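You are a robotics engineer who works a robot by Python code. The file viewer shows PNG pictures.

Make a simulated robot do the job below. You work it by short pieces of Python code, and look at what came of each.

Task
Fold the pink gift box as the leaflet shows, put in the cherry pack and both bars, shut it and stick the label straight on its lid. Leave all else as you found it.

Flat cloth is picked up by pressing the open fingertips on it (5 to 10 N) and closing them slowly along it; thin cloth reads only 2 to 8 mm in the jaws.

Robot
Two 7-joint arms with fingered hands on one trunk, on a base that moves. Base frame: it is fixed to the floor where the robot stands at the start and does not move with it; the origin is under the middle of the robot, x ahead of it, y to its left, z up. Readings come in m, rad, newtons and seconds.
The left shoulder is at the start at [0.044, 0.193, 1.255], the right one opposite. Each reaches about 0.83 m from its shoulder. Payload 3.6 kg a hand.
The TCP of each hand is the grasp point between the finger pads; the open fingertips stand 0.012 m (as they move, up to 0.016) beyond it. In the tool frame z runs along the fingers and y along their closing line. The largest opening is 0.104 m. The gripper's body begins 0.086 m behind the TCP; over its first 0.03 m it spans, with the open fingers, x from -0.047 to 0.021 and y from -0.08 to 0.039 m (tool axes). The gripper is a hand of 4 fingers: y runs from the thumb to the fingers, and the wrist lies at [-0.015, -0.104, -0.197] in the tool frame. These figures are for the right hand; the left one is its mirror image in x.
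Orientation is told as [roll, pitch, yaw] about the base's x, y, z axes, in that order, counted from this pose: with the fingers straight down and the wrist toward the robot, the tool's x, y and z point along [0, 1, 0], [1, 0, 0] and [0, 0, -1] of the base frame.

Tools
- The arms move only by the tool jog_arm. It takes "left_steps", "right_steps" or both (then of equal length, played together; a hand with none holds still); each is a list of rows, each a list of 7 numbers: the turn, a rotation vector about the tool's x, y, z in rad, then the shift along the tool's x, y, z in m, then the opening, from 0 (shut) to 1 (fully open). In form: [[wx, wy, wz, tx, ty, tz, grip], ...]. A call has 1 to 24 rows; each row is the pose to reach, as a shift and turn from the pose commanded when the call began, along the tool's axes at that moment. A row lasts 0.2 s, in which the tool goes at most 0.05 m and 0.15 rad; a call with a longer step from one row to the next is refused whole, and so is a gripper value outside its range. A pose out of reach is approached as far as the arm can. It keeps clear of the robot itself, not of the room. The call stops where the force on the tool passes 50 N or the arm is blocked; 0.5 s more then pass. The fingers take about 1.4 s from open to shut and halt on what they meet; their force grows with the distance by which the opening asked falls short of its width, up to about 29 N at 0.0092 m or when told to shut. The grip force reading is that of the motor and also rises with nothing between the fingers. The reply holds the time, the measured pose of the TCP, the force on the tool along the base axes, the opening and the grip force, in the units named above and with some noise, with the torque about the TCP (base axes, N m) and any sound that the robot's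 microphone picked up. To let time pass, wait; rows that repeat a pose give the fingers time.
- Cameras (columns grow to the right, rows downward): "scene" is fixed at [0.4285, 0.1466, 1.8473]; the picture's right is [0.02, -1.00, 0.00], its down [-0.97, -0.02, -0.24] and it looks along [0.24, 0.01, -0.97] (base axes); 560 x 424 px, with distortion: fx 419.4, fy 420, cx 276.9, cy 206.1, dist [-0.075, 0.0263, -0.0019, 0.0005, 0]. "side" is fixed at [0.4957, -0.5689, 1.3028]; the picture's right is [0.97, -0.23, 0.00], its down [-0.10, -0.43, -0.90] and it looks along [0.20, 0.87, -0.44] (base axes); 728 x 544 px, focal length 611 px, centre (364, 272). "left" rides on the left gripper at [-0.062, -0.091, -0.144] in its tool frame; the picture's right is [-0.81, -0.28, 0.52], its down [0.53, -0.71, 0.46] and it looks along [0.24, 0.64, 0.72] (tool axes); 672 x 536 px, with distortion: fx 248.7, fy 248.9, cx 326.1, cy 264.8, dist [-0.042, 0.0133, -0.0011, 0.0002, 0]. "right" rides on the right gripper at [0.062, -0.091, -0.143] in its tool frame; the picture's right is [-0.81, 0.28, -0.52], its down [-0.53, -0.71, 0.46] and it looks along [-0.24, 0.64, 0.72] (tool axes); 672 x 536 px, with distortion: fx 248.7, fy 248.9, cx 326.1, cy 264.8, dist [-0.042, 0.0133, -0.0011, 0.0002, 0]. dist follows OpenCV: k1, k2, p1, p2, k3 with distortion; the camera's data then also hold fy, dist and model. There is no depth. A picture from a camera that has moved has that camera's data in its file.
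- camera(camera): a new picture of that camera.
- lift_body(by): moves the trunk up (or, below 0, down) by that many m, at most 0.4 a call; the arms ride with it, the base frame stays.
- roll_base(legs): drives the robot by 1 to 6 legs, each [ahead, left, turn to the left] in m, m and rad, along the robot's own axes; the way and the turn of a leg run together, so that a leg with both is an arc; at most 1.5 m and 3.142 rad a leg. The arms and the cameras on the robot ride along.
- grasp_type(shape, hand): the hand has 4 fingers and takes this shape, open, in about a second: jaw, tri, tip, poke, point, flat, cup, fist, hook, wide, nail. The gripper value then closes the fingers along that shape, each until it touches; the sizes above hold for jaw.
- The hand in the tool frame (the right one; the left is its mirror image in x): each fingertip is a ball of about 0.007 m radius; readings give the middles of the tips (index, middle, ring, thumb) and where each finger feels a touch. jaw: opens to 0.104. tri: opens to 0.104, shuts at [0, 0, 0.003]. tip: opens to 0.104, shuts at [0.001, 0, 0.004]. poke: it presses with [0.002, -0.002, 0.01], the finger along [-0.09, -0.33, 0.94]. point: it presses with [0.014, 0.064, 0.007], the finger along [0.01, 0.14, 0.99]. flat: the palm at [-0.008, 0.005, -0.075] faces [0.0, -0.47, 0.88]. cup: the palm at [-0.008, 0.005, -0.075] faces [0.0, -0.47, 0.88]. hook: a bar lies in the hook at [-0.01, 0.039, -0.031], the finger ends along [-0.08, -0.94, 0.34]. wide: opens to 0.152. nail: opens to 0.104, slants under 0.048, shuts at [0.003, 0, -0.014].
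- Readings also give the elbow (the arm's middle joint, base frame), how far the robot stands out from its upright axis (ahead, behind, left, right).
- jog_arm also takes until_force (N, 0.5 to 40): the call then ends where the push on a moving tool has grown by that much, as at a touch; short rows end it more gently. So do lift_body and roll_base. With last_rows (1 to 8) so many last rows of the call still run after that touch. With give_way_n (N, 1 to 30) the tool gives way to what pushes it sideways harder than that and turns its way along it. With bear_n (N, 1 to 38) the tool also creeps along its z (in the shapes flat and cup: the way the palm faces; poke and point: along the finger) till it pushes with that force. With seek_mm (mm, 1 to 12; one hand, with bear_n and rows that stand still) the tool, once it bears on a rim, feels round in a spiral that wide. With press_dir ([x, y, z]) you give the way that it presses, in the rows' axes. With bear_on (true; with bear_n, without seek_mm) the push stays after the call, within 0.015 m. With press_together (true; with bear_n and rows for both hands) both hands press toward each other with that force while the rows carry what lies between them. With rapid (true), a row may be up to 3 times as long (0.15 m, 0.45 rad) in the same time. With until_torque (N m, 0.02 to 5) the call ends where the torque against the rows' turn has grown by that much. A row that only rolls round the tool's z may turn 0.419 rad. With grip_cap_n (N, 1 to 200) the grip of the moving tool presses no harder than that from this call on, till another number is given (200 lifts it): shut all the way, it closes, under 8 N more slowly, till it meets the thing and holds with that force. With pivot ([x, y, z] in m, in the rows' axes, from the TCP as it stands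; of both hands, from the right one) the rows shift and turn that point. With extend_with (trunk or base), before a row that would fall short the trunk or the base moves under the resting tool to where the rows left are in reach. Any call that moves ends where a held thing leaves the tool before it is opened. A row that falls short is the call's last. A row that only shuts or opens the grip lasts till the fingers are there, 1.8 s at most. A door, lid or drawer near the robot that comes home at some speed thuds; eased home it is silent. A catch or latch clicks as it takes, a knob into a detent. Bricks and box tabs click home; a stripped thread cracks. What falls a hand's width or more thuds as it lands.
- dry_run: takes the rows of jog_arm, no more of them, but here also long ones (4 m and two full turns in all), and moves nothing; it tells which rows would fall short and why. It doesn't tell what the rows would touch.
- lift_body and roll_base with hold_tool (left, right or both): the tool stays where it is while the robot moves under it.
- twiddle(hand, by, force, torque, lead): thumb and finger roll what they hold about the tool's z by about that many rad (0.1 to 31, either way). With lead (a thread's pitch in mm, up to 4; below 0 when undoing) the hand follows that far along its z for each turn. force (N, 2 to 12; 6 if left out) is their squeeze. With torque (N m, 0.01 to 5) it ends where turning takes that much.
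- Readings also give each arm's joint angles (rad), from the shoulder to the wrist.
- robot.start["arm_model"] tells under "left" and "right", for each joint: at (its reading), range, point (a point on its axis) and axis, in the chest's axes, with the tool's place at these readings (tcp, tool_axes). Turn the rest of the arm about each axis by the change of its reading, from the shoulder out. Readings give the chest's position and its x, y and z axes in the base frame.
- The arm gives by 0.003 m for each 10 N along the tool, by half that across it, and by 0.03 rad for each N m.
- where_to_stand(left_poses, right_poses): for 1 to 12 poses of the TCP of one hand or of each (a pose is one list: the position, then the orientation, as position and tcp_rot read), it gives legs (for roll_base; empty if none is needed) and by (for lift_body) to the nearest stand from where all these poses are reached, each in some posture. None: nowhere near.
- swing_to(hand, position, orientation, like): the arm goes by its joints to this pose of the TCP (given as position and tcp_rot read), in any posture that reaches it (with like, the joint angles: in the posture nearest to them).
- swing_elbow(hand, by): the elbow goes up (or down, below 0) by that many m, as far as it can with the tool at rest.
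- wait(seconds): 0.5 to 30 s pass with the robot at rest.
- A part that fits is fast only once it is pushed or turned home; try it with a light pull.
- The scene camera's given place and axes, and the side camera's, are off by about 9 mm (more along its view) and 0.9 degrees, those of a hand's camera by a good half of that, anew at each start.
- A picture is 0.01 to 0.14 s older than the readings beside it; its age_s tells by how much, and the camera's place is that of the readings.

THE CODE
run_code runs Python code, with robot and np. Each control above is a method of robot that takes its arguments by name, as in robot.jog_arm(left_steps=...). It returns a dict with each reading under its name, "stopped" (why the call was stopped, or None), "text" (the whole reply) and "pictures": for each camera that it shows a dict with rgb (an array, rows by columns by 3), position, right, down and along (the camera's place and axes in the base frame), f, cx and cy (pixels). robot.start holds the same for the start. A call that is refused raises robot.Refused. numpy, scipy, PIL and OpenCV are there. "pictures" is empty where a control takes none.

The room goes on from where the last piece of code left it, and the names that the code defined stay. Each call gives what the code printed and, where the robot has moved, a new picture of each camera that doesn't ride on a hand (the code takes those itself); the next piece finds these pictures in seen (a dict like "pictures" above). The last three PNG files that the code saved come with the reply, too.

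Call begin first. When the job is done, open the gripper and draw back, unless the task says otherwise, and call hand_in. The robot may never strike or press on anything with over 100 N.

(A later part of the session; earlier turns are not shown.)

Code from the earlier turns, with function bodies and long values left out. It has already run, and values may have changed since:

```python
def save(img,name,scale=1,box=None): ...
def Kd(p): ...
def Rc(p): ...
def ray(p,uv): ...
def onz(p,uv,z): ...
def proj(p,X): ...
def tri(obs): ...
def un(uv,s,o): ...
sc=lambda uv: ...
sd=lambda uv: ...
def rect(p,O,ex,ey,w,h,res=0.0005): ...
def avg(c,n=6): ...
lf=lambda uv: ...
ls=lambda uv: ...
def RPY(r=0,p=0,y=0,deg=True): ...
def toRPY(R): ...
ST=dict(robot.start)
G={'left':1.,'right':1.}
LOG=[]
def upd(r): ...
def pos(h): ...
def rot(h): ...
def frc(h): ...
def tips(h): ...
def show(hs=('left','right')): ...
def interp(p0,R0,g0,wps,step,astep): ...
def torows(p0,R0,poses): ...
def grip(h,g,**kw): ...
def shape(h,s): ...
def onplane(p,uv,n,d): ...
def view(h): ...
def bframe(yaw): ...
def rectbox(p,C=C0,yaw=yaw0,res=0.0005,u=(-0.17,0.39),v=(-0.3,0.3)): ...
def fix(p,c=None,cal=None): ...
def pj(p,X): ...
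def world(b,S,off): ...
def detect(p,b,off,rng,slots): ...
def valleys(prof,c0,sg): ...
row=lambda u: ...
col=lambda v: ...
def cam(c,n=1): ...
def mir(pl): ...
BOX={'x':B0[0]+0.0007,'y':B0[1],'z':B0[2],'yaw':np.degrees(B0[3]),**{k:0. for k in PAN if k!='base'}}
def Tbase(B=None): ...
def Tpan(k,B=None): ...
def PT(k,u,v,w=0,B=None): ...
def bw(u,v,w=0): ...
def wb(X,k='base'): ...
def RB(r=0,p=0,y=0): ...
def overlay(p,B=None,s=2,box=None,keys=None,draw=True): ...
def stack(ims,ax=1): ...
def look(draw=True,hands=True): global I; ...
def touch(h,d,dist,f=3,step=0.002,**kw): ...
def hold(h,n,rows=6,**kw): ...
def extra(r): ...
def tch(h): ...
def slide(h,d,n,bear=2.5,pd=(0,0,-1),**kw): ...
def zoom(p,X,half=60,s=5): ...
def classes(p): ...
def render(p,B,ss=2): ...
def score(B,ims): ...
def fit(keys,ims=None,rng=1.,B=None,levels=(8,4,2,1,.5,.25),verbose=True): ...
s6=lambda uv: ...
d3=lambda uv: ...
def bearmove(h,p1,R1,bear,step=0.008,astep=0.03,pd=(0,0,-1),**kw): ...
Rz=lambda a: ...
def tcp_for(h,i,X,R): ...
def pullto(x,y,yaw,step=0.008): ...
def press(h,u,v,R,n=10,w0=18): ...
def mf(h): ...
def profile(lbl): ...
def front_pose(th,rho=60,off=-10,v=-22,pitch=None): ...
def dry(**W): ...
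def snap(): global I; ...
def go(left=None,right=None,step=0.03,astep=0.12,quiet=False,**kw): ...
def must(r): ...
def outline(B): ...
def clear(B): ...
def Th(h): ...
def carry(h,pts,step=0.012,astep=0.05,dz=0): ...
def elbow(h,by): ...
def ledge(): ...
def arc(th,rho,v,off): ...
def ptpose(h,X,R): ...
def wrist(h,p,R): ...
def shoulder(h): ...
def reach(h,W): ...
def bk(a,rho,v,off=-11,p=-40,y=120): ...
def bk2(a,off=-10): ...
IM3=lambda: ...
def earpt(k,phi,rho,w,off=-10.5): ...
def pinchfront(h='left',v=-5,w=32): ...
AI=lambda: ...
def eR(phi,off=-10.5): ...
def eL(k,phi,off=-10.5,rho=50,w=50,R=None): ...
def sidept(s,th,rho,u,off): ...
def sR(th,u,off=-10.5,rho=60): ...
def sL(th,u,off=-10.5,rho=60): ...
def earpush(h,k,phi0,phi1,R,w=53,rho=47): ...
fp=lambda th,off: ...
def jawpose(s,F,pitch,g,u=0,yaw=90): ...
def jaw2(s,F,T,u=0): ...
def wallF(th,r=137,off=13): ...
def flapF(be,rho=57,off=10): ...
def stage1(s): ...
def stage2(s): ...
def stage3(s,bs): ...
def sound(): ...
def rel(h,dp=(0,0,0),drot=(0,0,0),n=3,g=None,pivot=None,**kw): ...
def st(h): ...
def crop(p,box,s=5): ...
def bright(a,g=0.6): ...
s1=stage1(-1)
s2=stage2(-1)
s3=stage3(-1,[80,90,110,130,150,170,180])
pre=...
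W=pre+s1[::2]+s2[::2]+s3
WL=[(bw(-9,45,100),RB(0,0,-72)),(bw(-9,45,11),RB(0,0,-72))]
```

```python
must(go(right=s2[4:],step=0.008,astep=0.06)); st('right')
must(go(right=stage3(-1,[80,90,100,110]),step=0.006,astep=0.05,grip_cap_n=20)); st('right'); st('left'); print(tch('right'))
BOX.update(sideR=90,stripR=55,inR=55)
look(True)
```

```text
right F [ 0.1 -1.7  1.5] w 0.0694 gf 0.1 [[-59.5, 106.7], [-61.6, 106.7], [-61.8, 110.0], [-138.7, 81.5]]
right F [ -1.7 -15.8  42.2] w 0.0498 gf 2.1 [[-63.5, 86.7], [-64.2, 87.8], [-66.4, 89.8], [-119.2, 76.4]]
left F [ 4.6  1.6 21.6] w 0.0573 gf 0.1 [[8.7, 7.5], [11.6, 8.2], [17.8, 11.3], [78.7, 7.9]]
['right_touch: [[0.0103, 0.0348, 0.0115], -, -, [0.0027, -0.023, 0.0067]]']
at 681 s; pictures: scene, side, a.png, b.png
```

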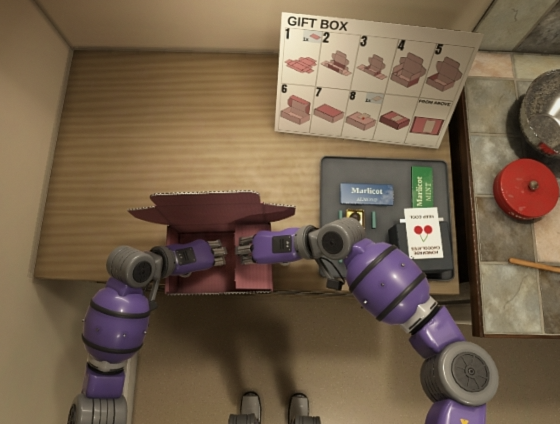

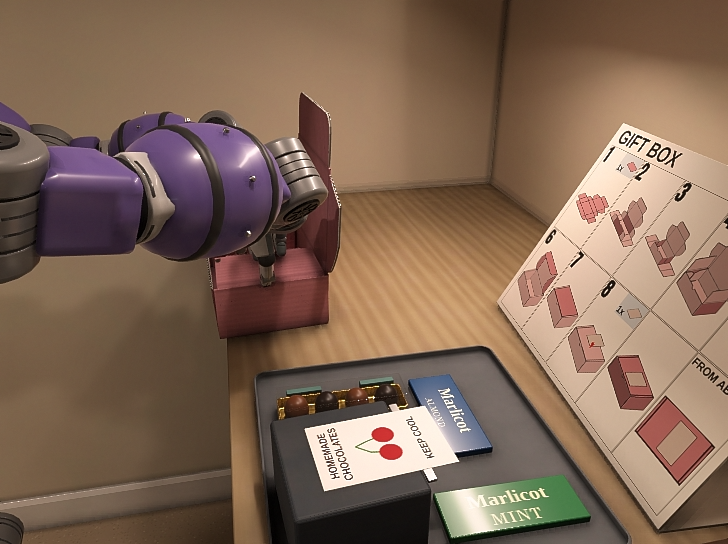

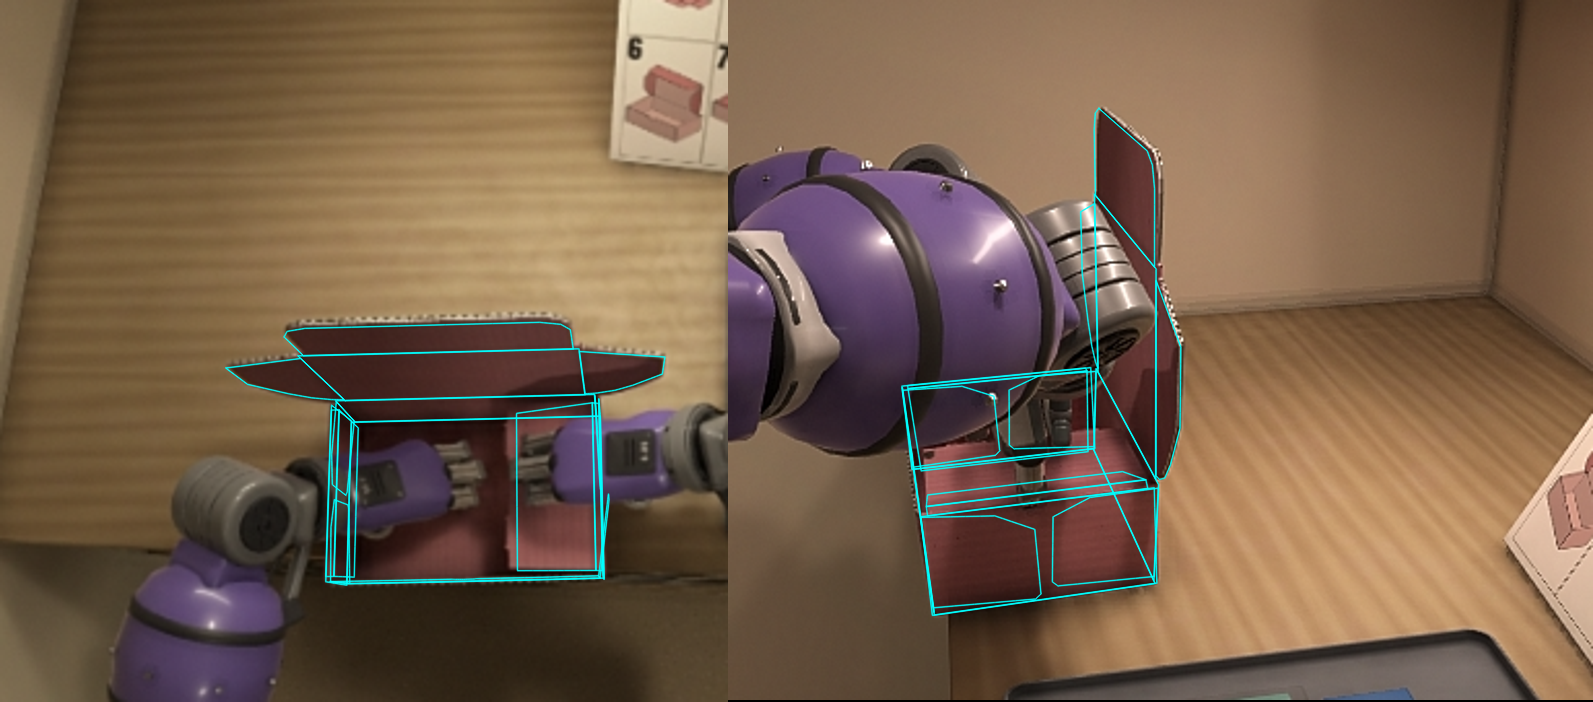

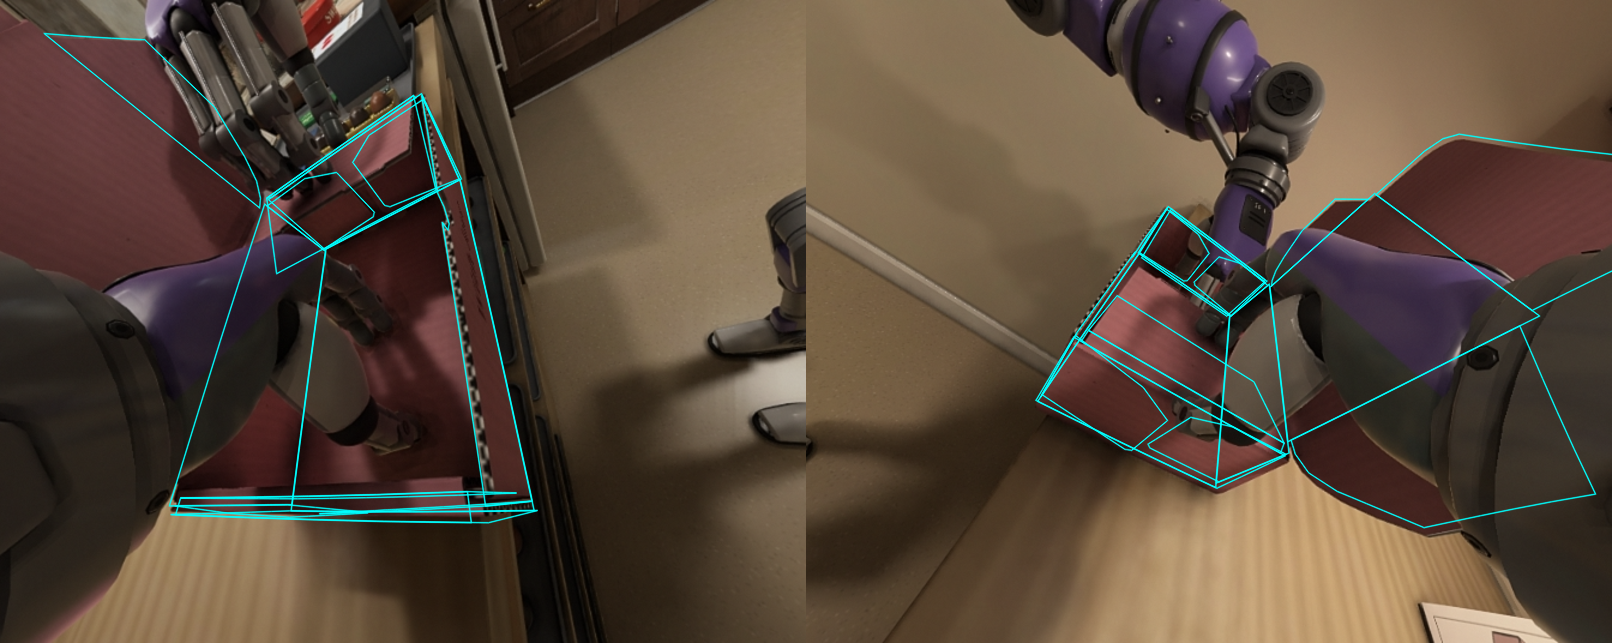

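```python
r=rel('right',[0,-0.002,0.018],[0,0,0],n=4); st('right'); print(tch('right'))
def stage3b(s,bs,tv=None): 
    return [jaw2(s,flapF(b_,np.interp(b_,[90,180],[56,50])),(np.interp(b_,[80,100,120,150,180],[136,133,127,124,123]),np.interp(b_,[80,90,110,130,150,170,180],[66,59,47,38,31,26,24])),-3) for b_ in bs]
W=stage3b(-1,[70,80]); 
print([ (wb(w[0]).round(0),round(w[2],2)) for w in W], wb(pos('right')).round(0), G['right'])
grip('right',0.68); st('right')
```

```text
right F [-1.3 -1.8 13.1] w 0.0523 gf 0.0 [[-57.6, 92.1], [-58.8, 94.4], [-58.9, 95.8], [-120.7, 77.5]]
['right_touch: [[0.0103, 0.0371, 0.011], -, -, [0.0012, -0.0291, 0.0089]]']
[(array([  -6., -101.,   90.]), np.float64(0.65)), (array([ -6., -98.,  85.]), np.float64(0.66))] [ -5. -93.  87.] 0.5519036084000869
right F [-0.5  0.8 -0.3] w 0.0701 gf 0.1 [[-51.2, 94.3], [-50.5, 94.0], [-51.6, 98.2], [-134.5, 73.1]]
at 686 s; pictures: scene, side
```

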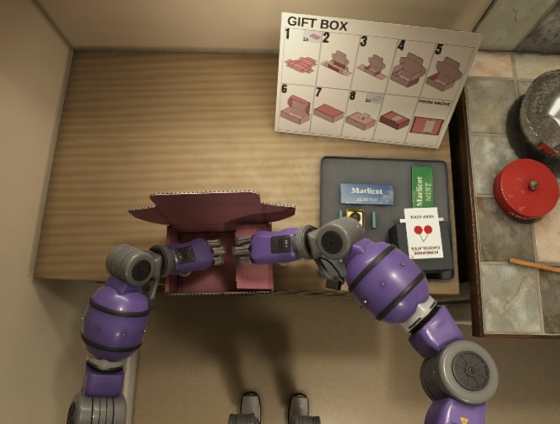

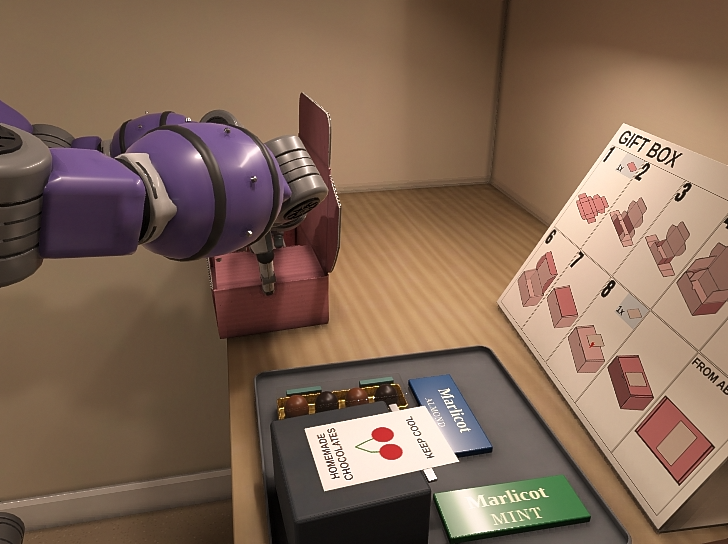

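```python
r=go(right=stage3b(-1,[85,90,100,110]),step=0.004,astep=0.04,until_force=9); st('right'); print(tch('right'), r['stopped'])
look(True)
```

```text
right F [0.2 0.  0.3] w 0.0611 gf 0.2 [[-55.0, 57.8], [-55.0, 57.8], [-56.1, 62.1], [-129.1, 39.9]]
['right_touch: [-, [-0.0126, 0.038, 0.0119], -, -]'] None
at 688 s; pictures: scene, side, a.png, b.png
```

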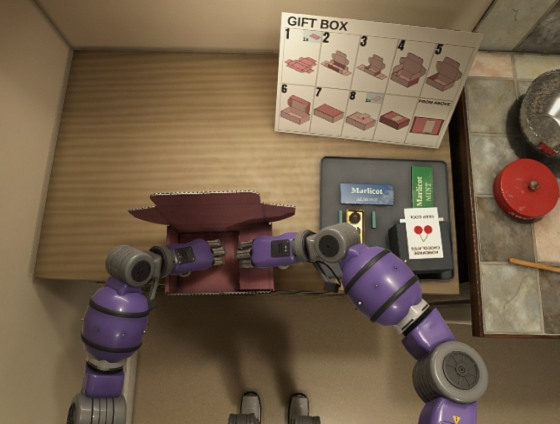

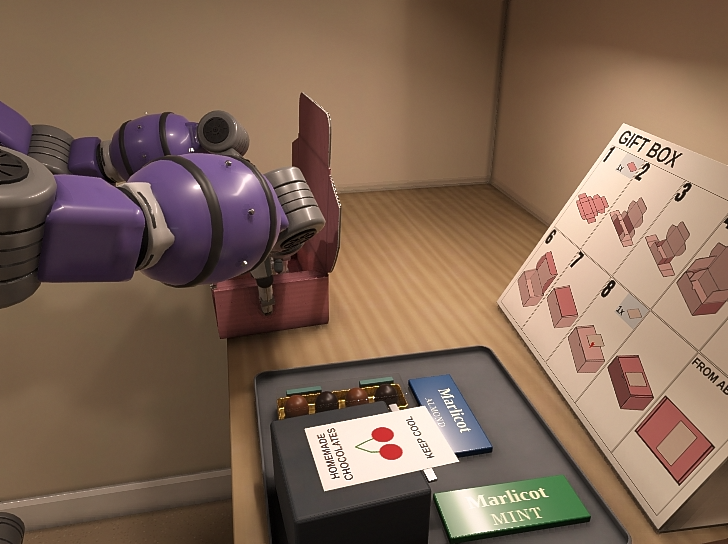

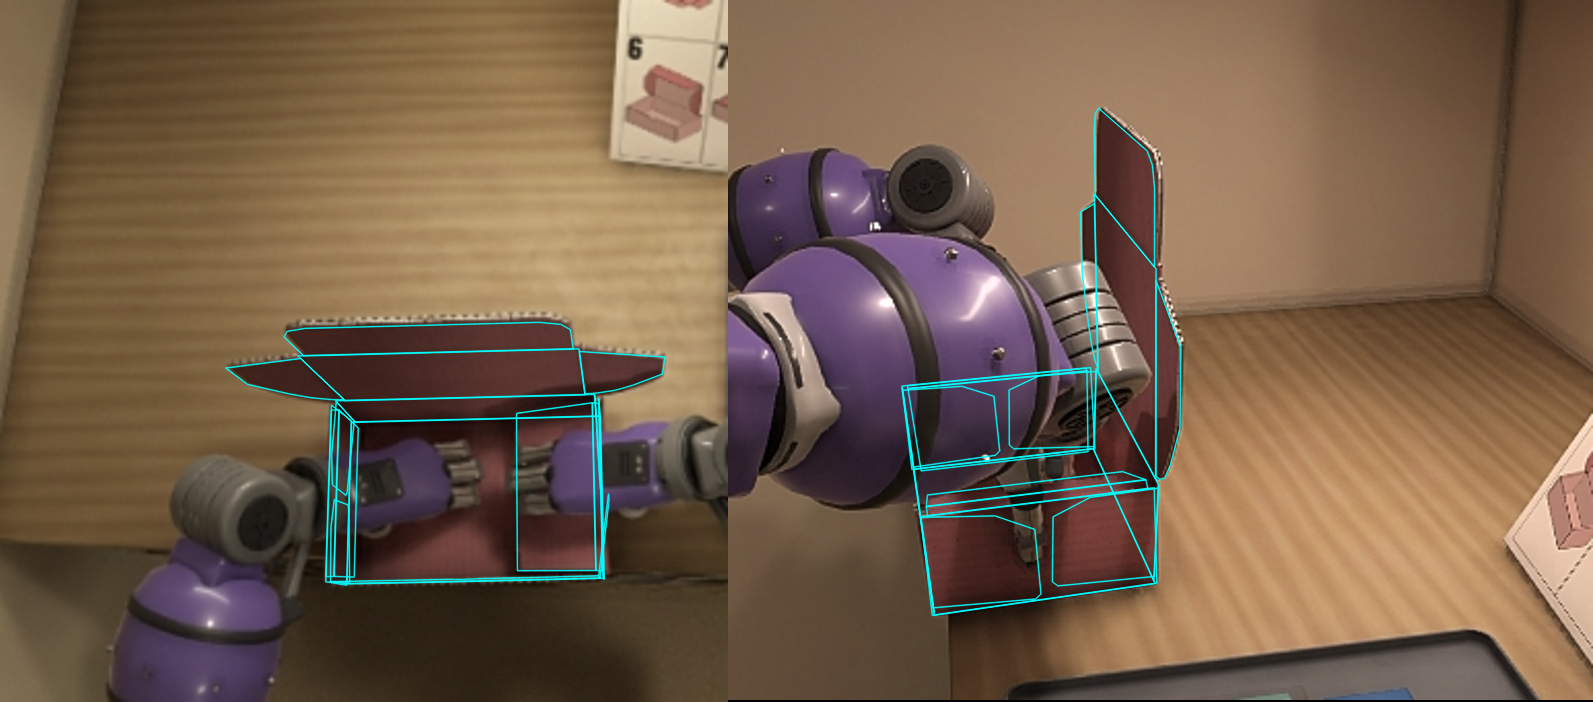

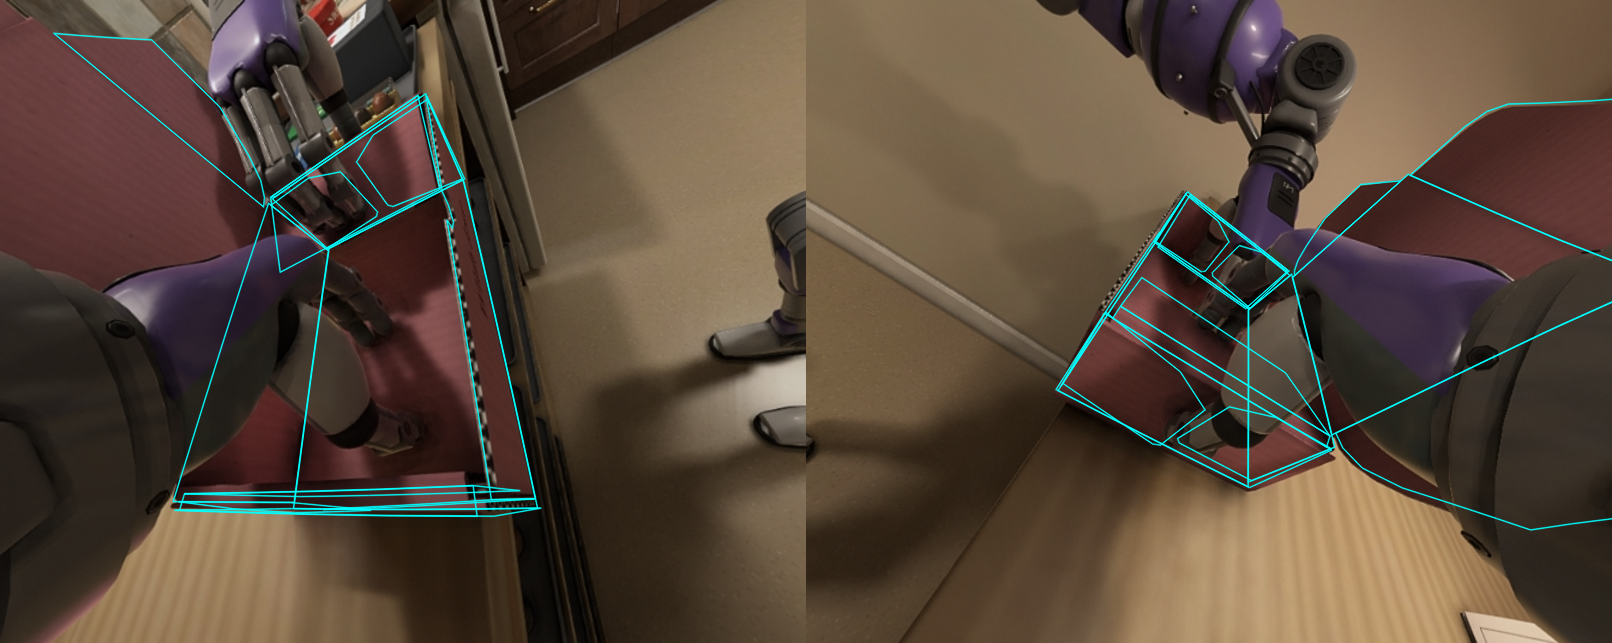

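```python
r=go(right=stage3b(-1,[120,130,140,150]),step=0.004,astep=0.04,until_force=9); st('right'); print(tch('right'), r['stopped']); show('right')
r=go(right=stage3b(-1,[160]),step=0.002,astep=0.03,until_force=7); st('right'); print(tch('right'), r['stopped']); show('right')
BOX.update(sideR=90,stripR=80,inR=80)
look(True)
```

```text
right F [ 0.5 -2.5  3. ] w 0.0398 gf 10.1 [[-73.2, 34.8], [-71.8, 35.2], [-75.1, 38.9], [-124.4, 34.8]]
['right_touch: [[0.0064, 0.0208, 0.0067], -, -, [-0.0001, -0.0186, 0.0025]]'] None
right p [0.5316 0.1839 0.9014] rpy [-0.1 -2.5 93. ] F [ 0.5 -2.5  3. ] w 0.0398 gf 10.1 elb [0.3416, -0.1053, 1.1676]
  > ["stopped in row 4 (right hand): the force on the tool changed by as much as was asked; the commanded pose now lies on the row's line, as far along as t"]
right F [-1.3 -3.4  3.6] w 0.0253 gf 12.7 [[-89.3, 31.6], [-89.2, 31.5], [-88.1, 35.7], [-125.2, 33.6]]
['right_touch: [[0.0051, 0.0131, 0.0048], [-0.0102, 0.014, 0.0048], -, [0.0015, -0.0113, 0.0022]]'] stopped in row 4 (right hand): the force on the tool changed by as much as was asked; the commanded pose now lies on the row's line, as far along as the tool got
right p [0.532  0.1758 0.8993] rpy [-0.3  0.9 93. ] F [-1.3 -3.4  3.6] w 0.0253 gf 12.7 elb [0.3417, -0.1046, 1.1751]
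at 692 s; pictures: scene, side, a.png, b.png
```

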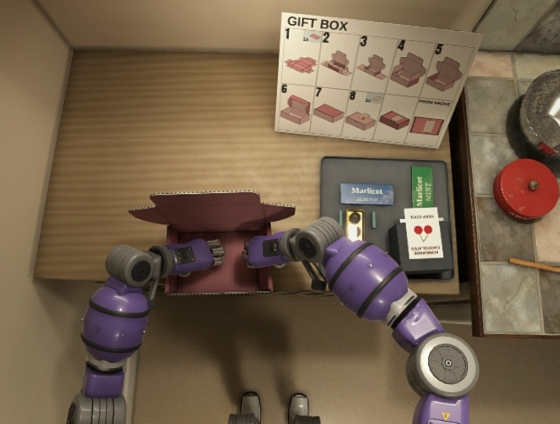

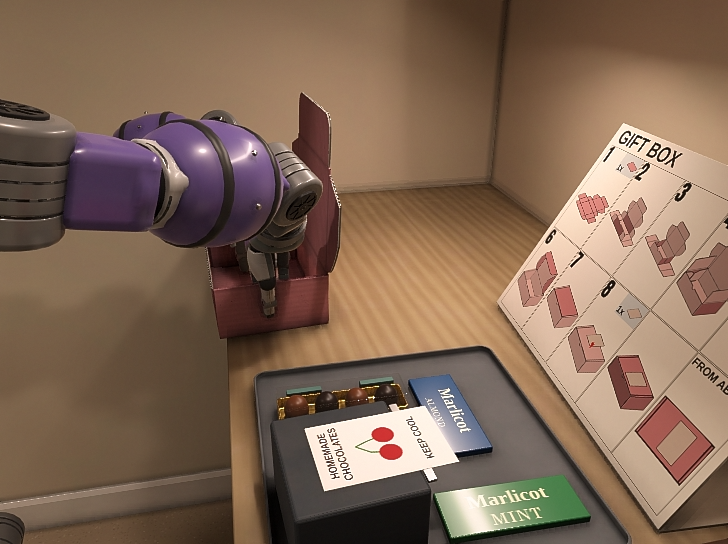

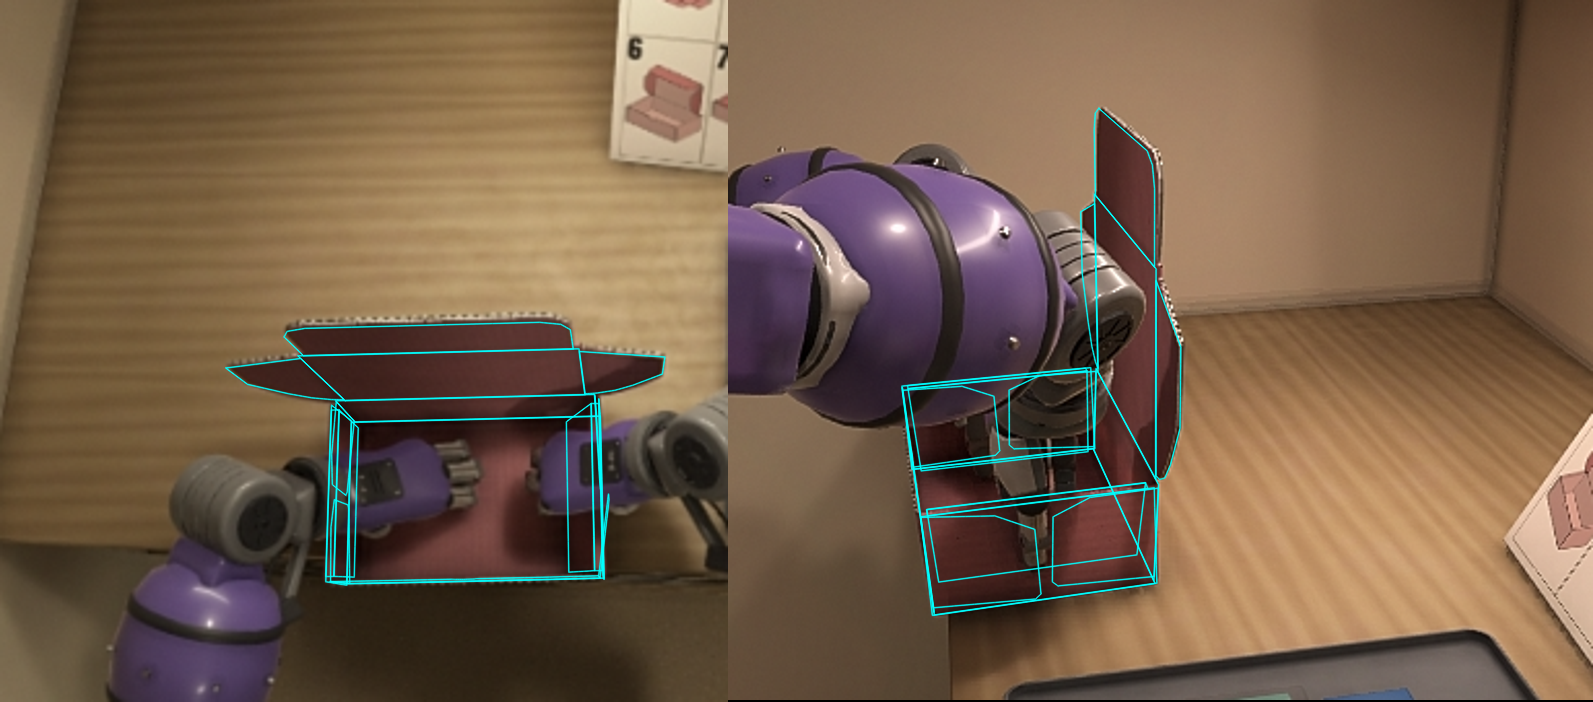

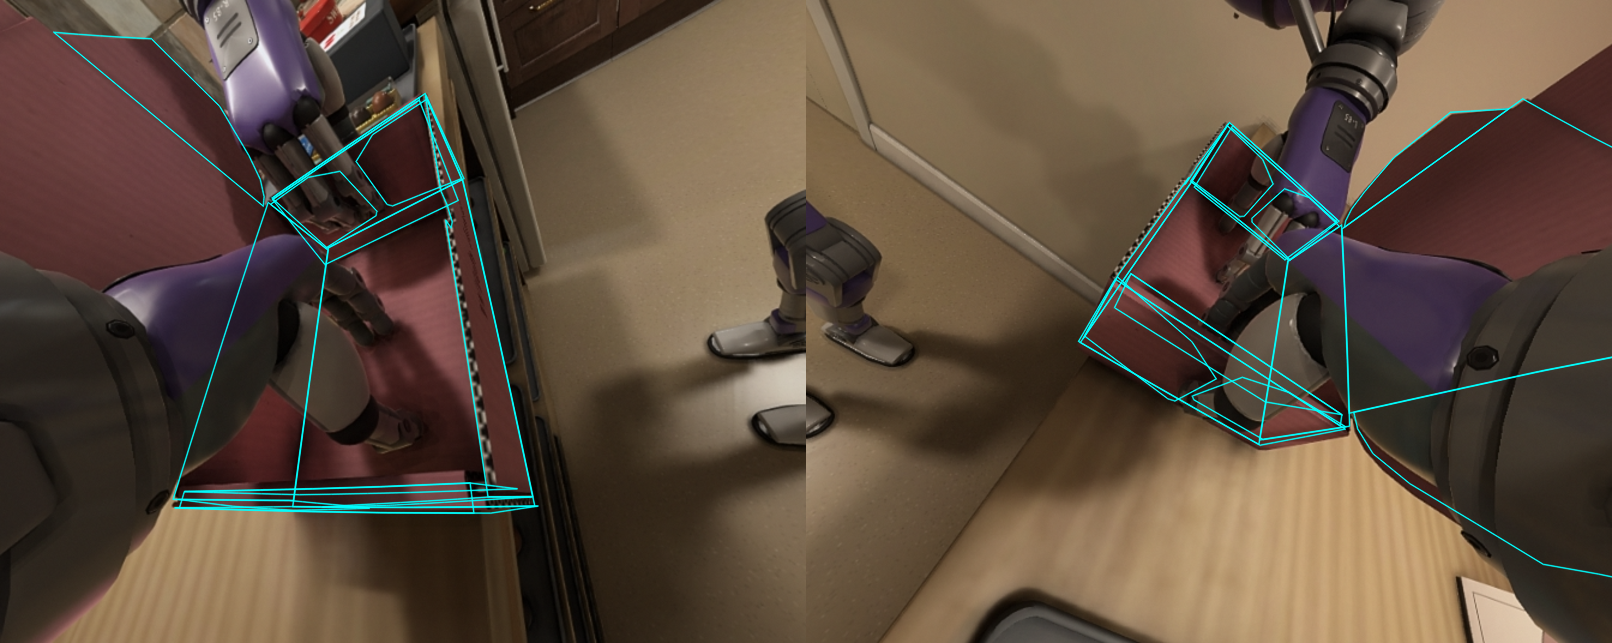

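```python
print(G['right'])
for g_,dy in [(0.16,-0.002),(0.10,-0.002),(0.04,-0.0015)]:
    r=rel('right',[0,dy,0.0007],[-3,0,0],n=4,g=g_,grip_cap_n=22); st('right'); print(mf('right'))
I['left']=cam('left')
save(stack([bright(crop(I['left'],(200,60,420,250),4.5))]),'c.png')
```

```text
0.25311427050125473
right F [-0.4 -2.6  3.8] w 0.0211 gf 13.7 [[-91.0, 32.0], [-92.1, 33.2], [-92.6, 35.4], [-124.5, 33.3]]
[-1.3  -3.02  3.59]
right F [-1.  -3.   1.3] w 0.0185 gf 21.9 [[-93.1, 33.3], [-92.9, 36.4], [-92.8, 36.5], [-122.6, 32.8]]
[-1.22 -2.52  1.46]
right F [-0.3 -1.  -0.7] w 0.0177 gf 21.7 [[-98.2, 34.3], [-98.1, 34.8], [-97.5, 36.8], [-123.8, 31.7]]
[-0.16 -1.58  0.21]
at 699 s; pictures: scene, side, c.png
```

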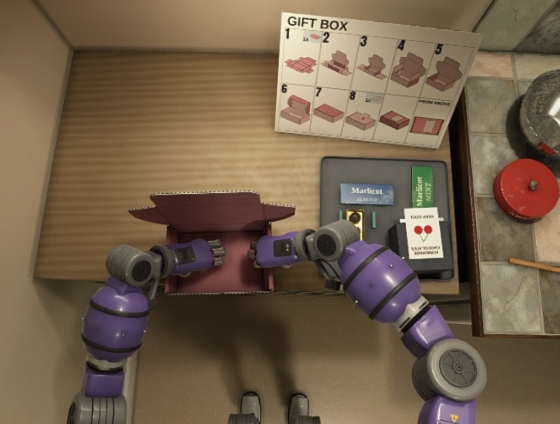

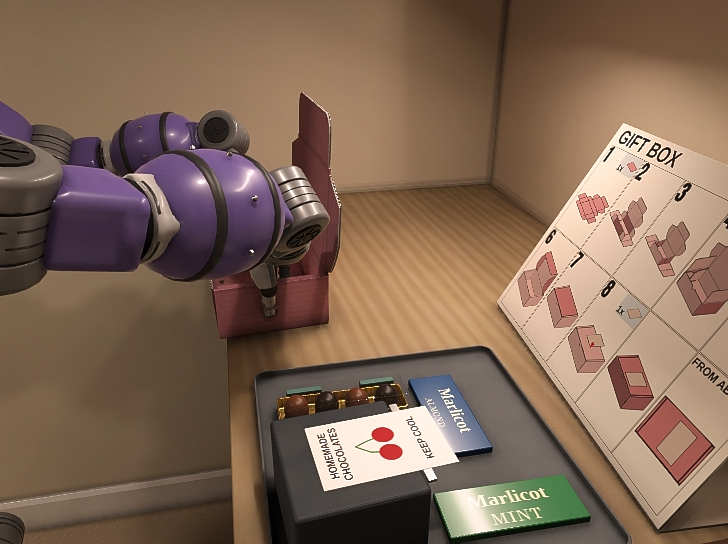

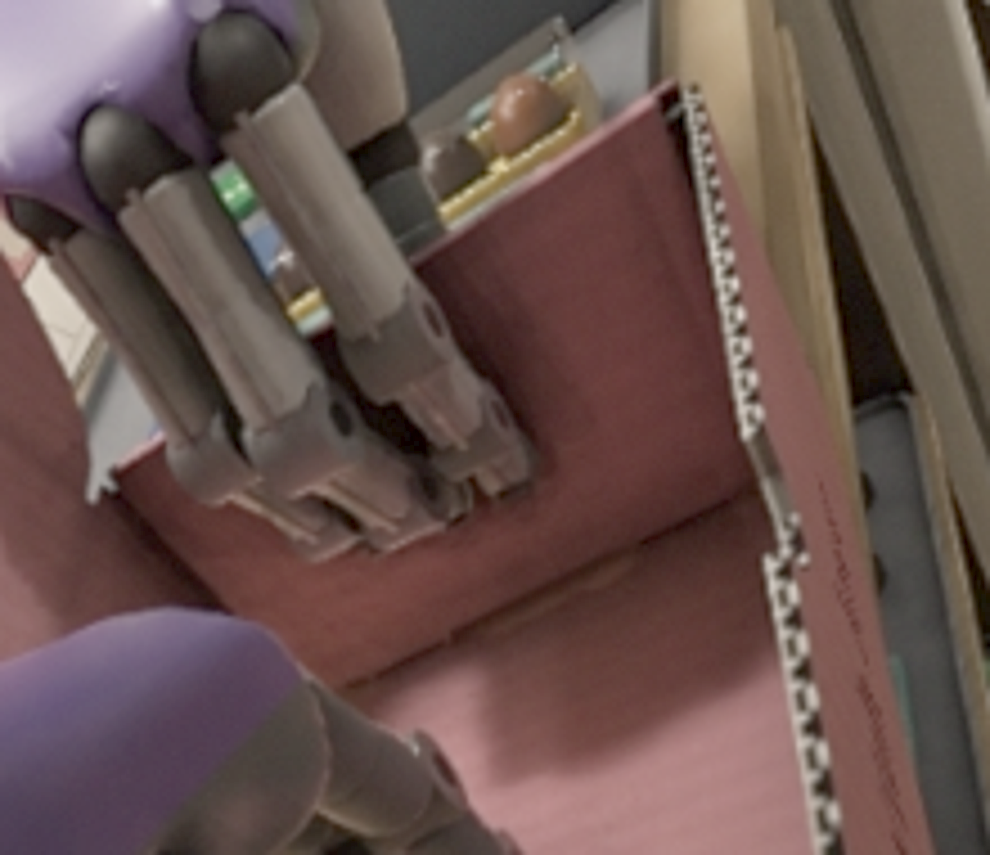

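```python
for i in range(3):
    r=rel('right',[0,-0.001,0.001],[-3,0,0],n=4,g=0.0,grip_cap_n=23); st('right'); print(mf('right'))
    if ST['right_grip_width']<0.0112: break
show('right')
I['left']=cam('left')
save(stack([bright(crop(I['left'],(200,60,420,250),4.5))]),'c.png')
```

```text
right F [ 0.3 -4.5  0. ] w 0.0137 gf 22.8 [[-103.8, 34.8], [-102.6, 36.7], [-102.3, 40.0], [-123.8, 31.8]]
[ 0.17 -4.23 -0.36]
right F [-0.5 -2.6  0. ] w 0.0116 gf 22.5 [[-105.0, 34.8], [-103.8, 37.4], [-102.9, 41.1], [-124.0, 31.7]]
[ 0.63 -3.07 -0.07]
right F [ 0.3 -1.6 -0.7] w 0.0105 gf 22.4 [[-103.2, 37.1], [-103.4, 40.0], [-102.9, 42.0], [-121.7, 32.6]]
[ 0.11 -2.67 -1.1 ]
right p [0.5327 0.1693 0.9011] rpy [ -0.2 -16.8  93.1] F [ 0.2 -2.5 -1.1] w 0.0105 gf 22.9 elb [0.3175, -0.1319, 1.1344]
at 705 s; pictures: scene, side, c.png
```

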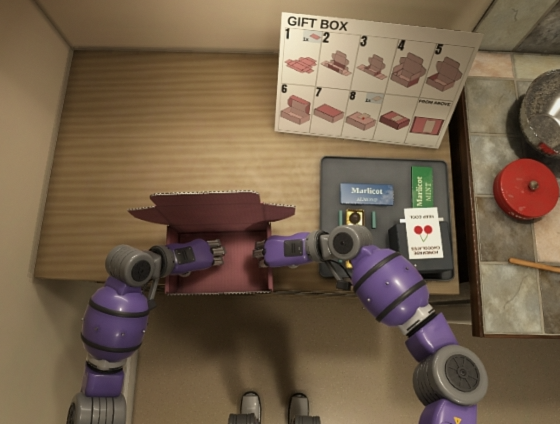

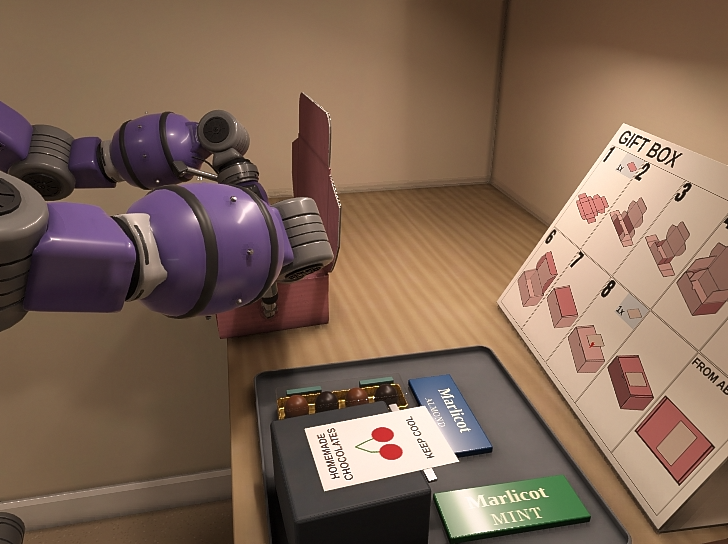

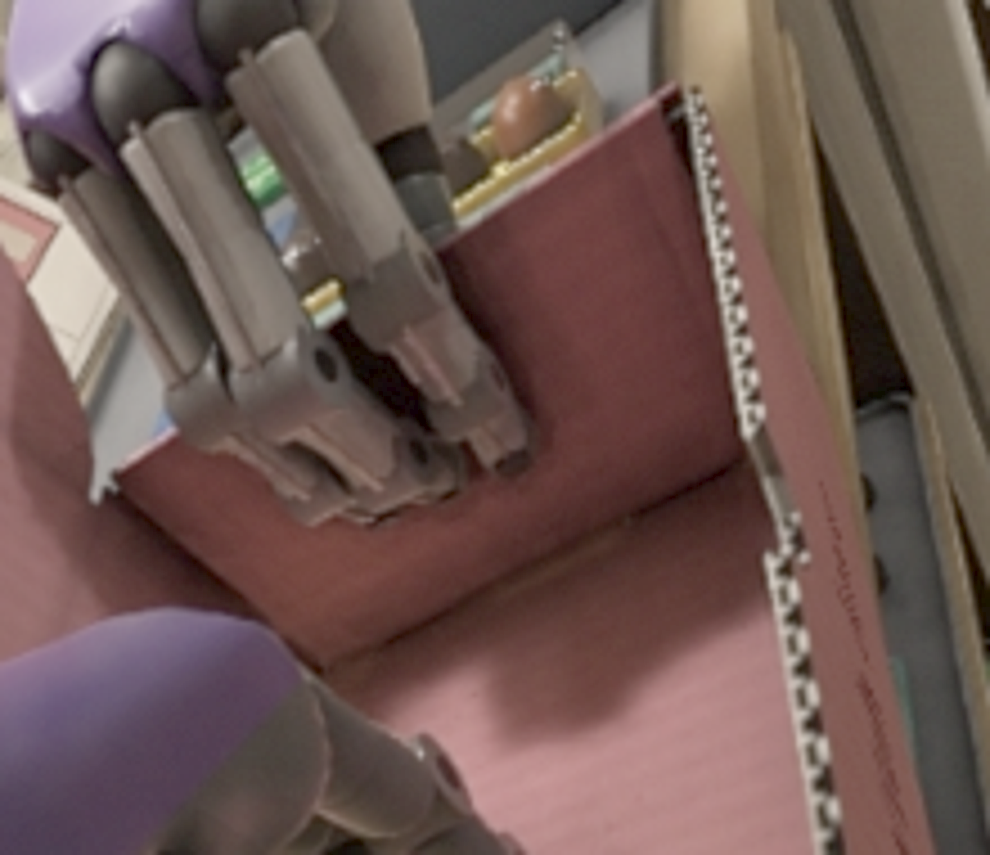

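```python
for i in range(3):
    r=rel('right',[0,0,-0.0015],[2.5,0,0],n=4); st('right'); f=mf('right'); print(f)
    if f[2]>4: break
rel('right',[0,0,0.001],[0,0,0],n=2,g=0.0)
grip('right',0.2); st('right'); print(tch('right'))
grip('right',0.4); st('right'); print(tch('right'))
print([l for t in LOG[-8:] for l in t.split('\n') if 'heard' in l])
I['left']=cam('left')
save(stack([bright(crop(I['left'],(200,60,420,250),4.5))]),'c.png')
```

```text
right F [ 0.6 -3.   1. ] w 0.0105 gf 23.3 [[-102.8, 36.7], [-104.1, 38.5], [-102.1, 40.7], [-123.0, 32.7]]
[-0.21 -2.58  0.32]
right F [ 2.6 -2.6 -0.6] w 0.0105 gf 23.1 [[-103.8, 36.1], [-103.9, 38.0], [-103.0, 40.3], [-121.9, 33.8]]
[ 1.98 -2.74  0.23]
right F [ 0.3 -3.   1.7] w 0.0104 gf 23.0 [[-104.7, 35.2], [-104.7, 37.1], [-103.6, 39.4], [-124.3, 32.7]]
[ 0.33 -3.42  1.36]
  > ['heard: click, click']
right F [0.1 0.8 0.3] w 0.0213 gf 0.0 [[-96.3, 33.1], [-96.0, 33.5], [-95.6, 37.4], [-130.5, 28.1]]
[]
right F [0.  0.3 0.4] w 0.0408 gf 0.0 [[-85.1, 35.3], [-85.0, 35.1], [-85.6, 39.0], [-142.1, 26.1]]
[]
[]
at 715 s; pictures: scene, side, c.png
```

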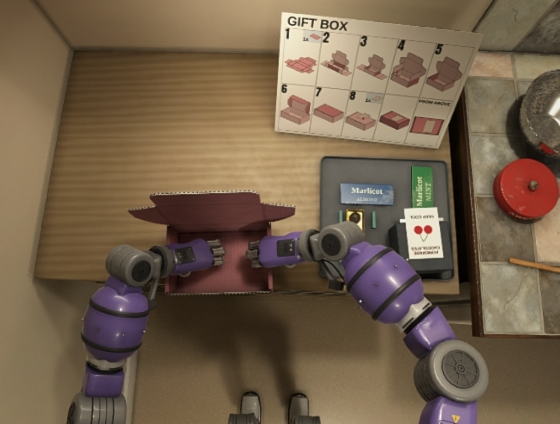

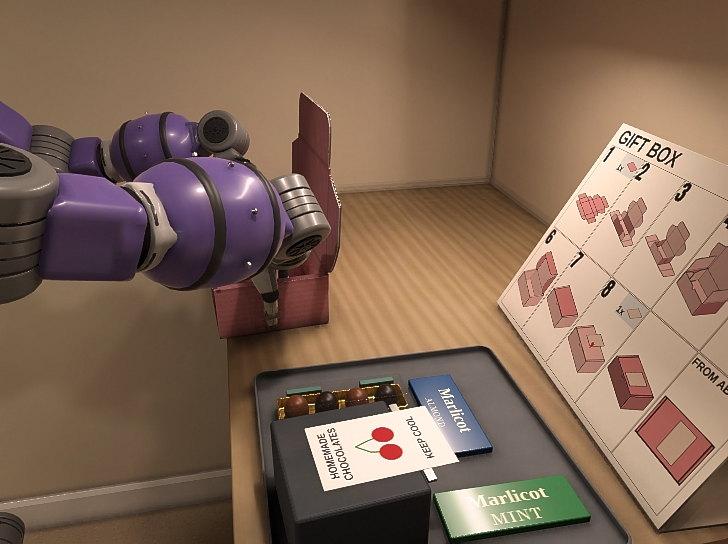

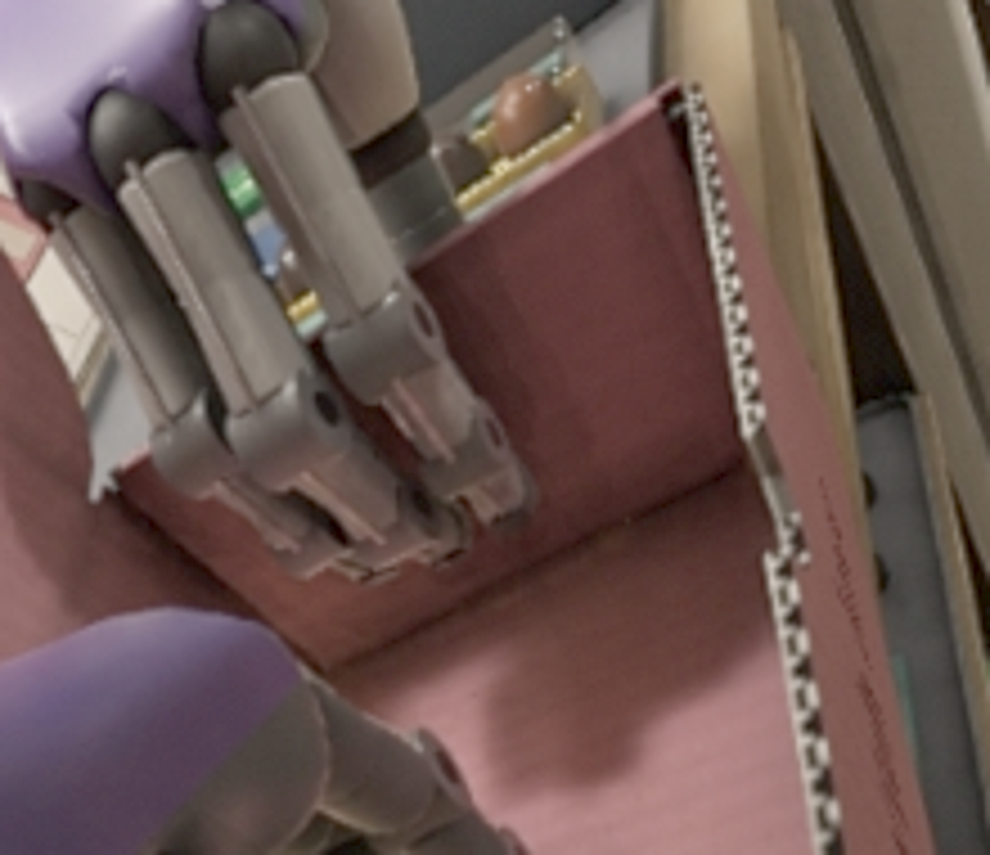

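```python
BOX.update(sideR=90,stripR=90,inR=90,feR=90,beR=90,feL=90,beL=90)
pL=pos('left'); pR=pos('right')
must(go(right=[(pR+[0,0,0.07],None),(bw(-40,-200,150),RB(0,-15,60))],step=0.02))
must(go(left=[(pL+[0,0,0.02],None),(bw(-9,45,100),None),(bw(-60,170,150),RB(0,-10,-50))],step=0.02))
print(ledge())
look(True)
```

```text
0.659
at 720 s; pictures: scene, side, a.png, b.png
```

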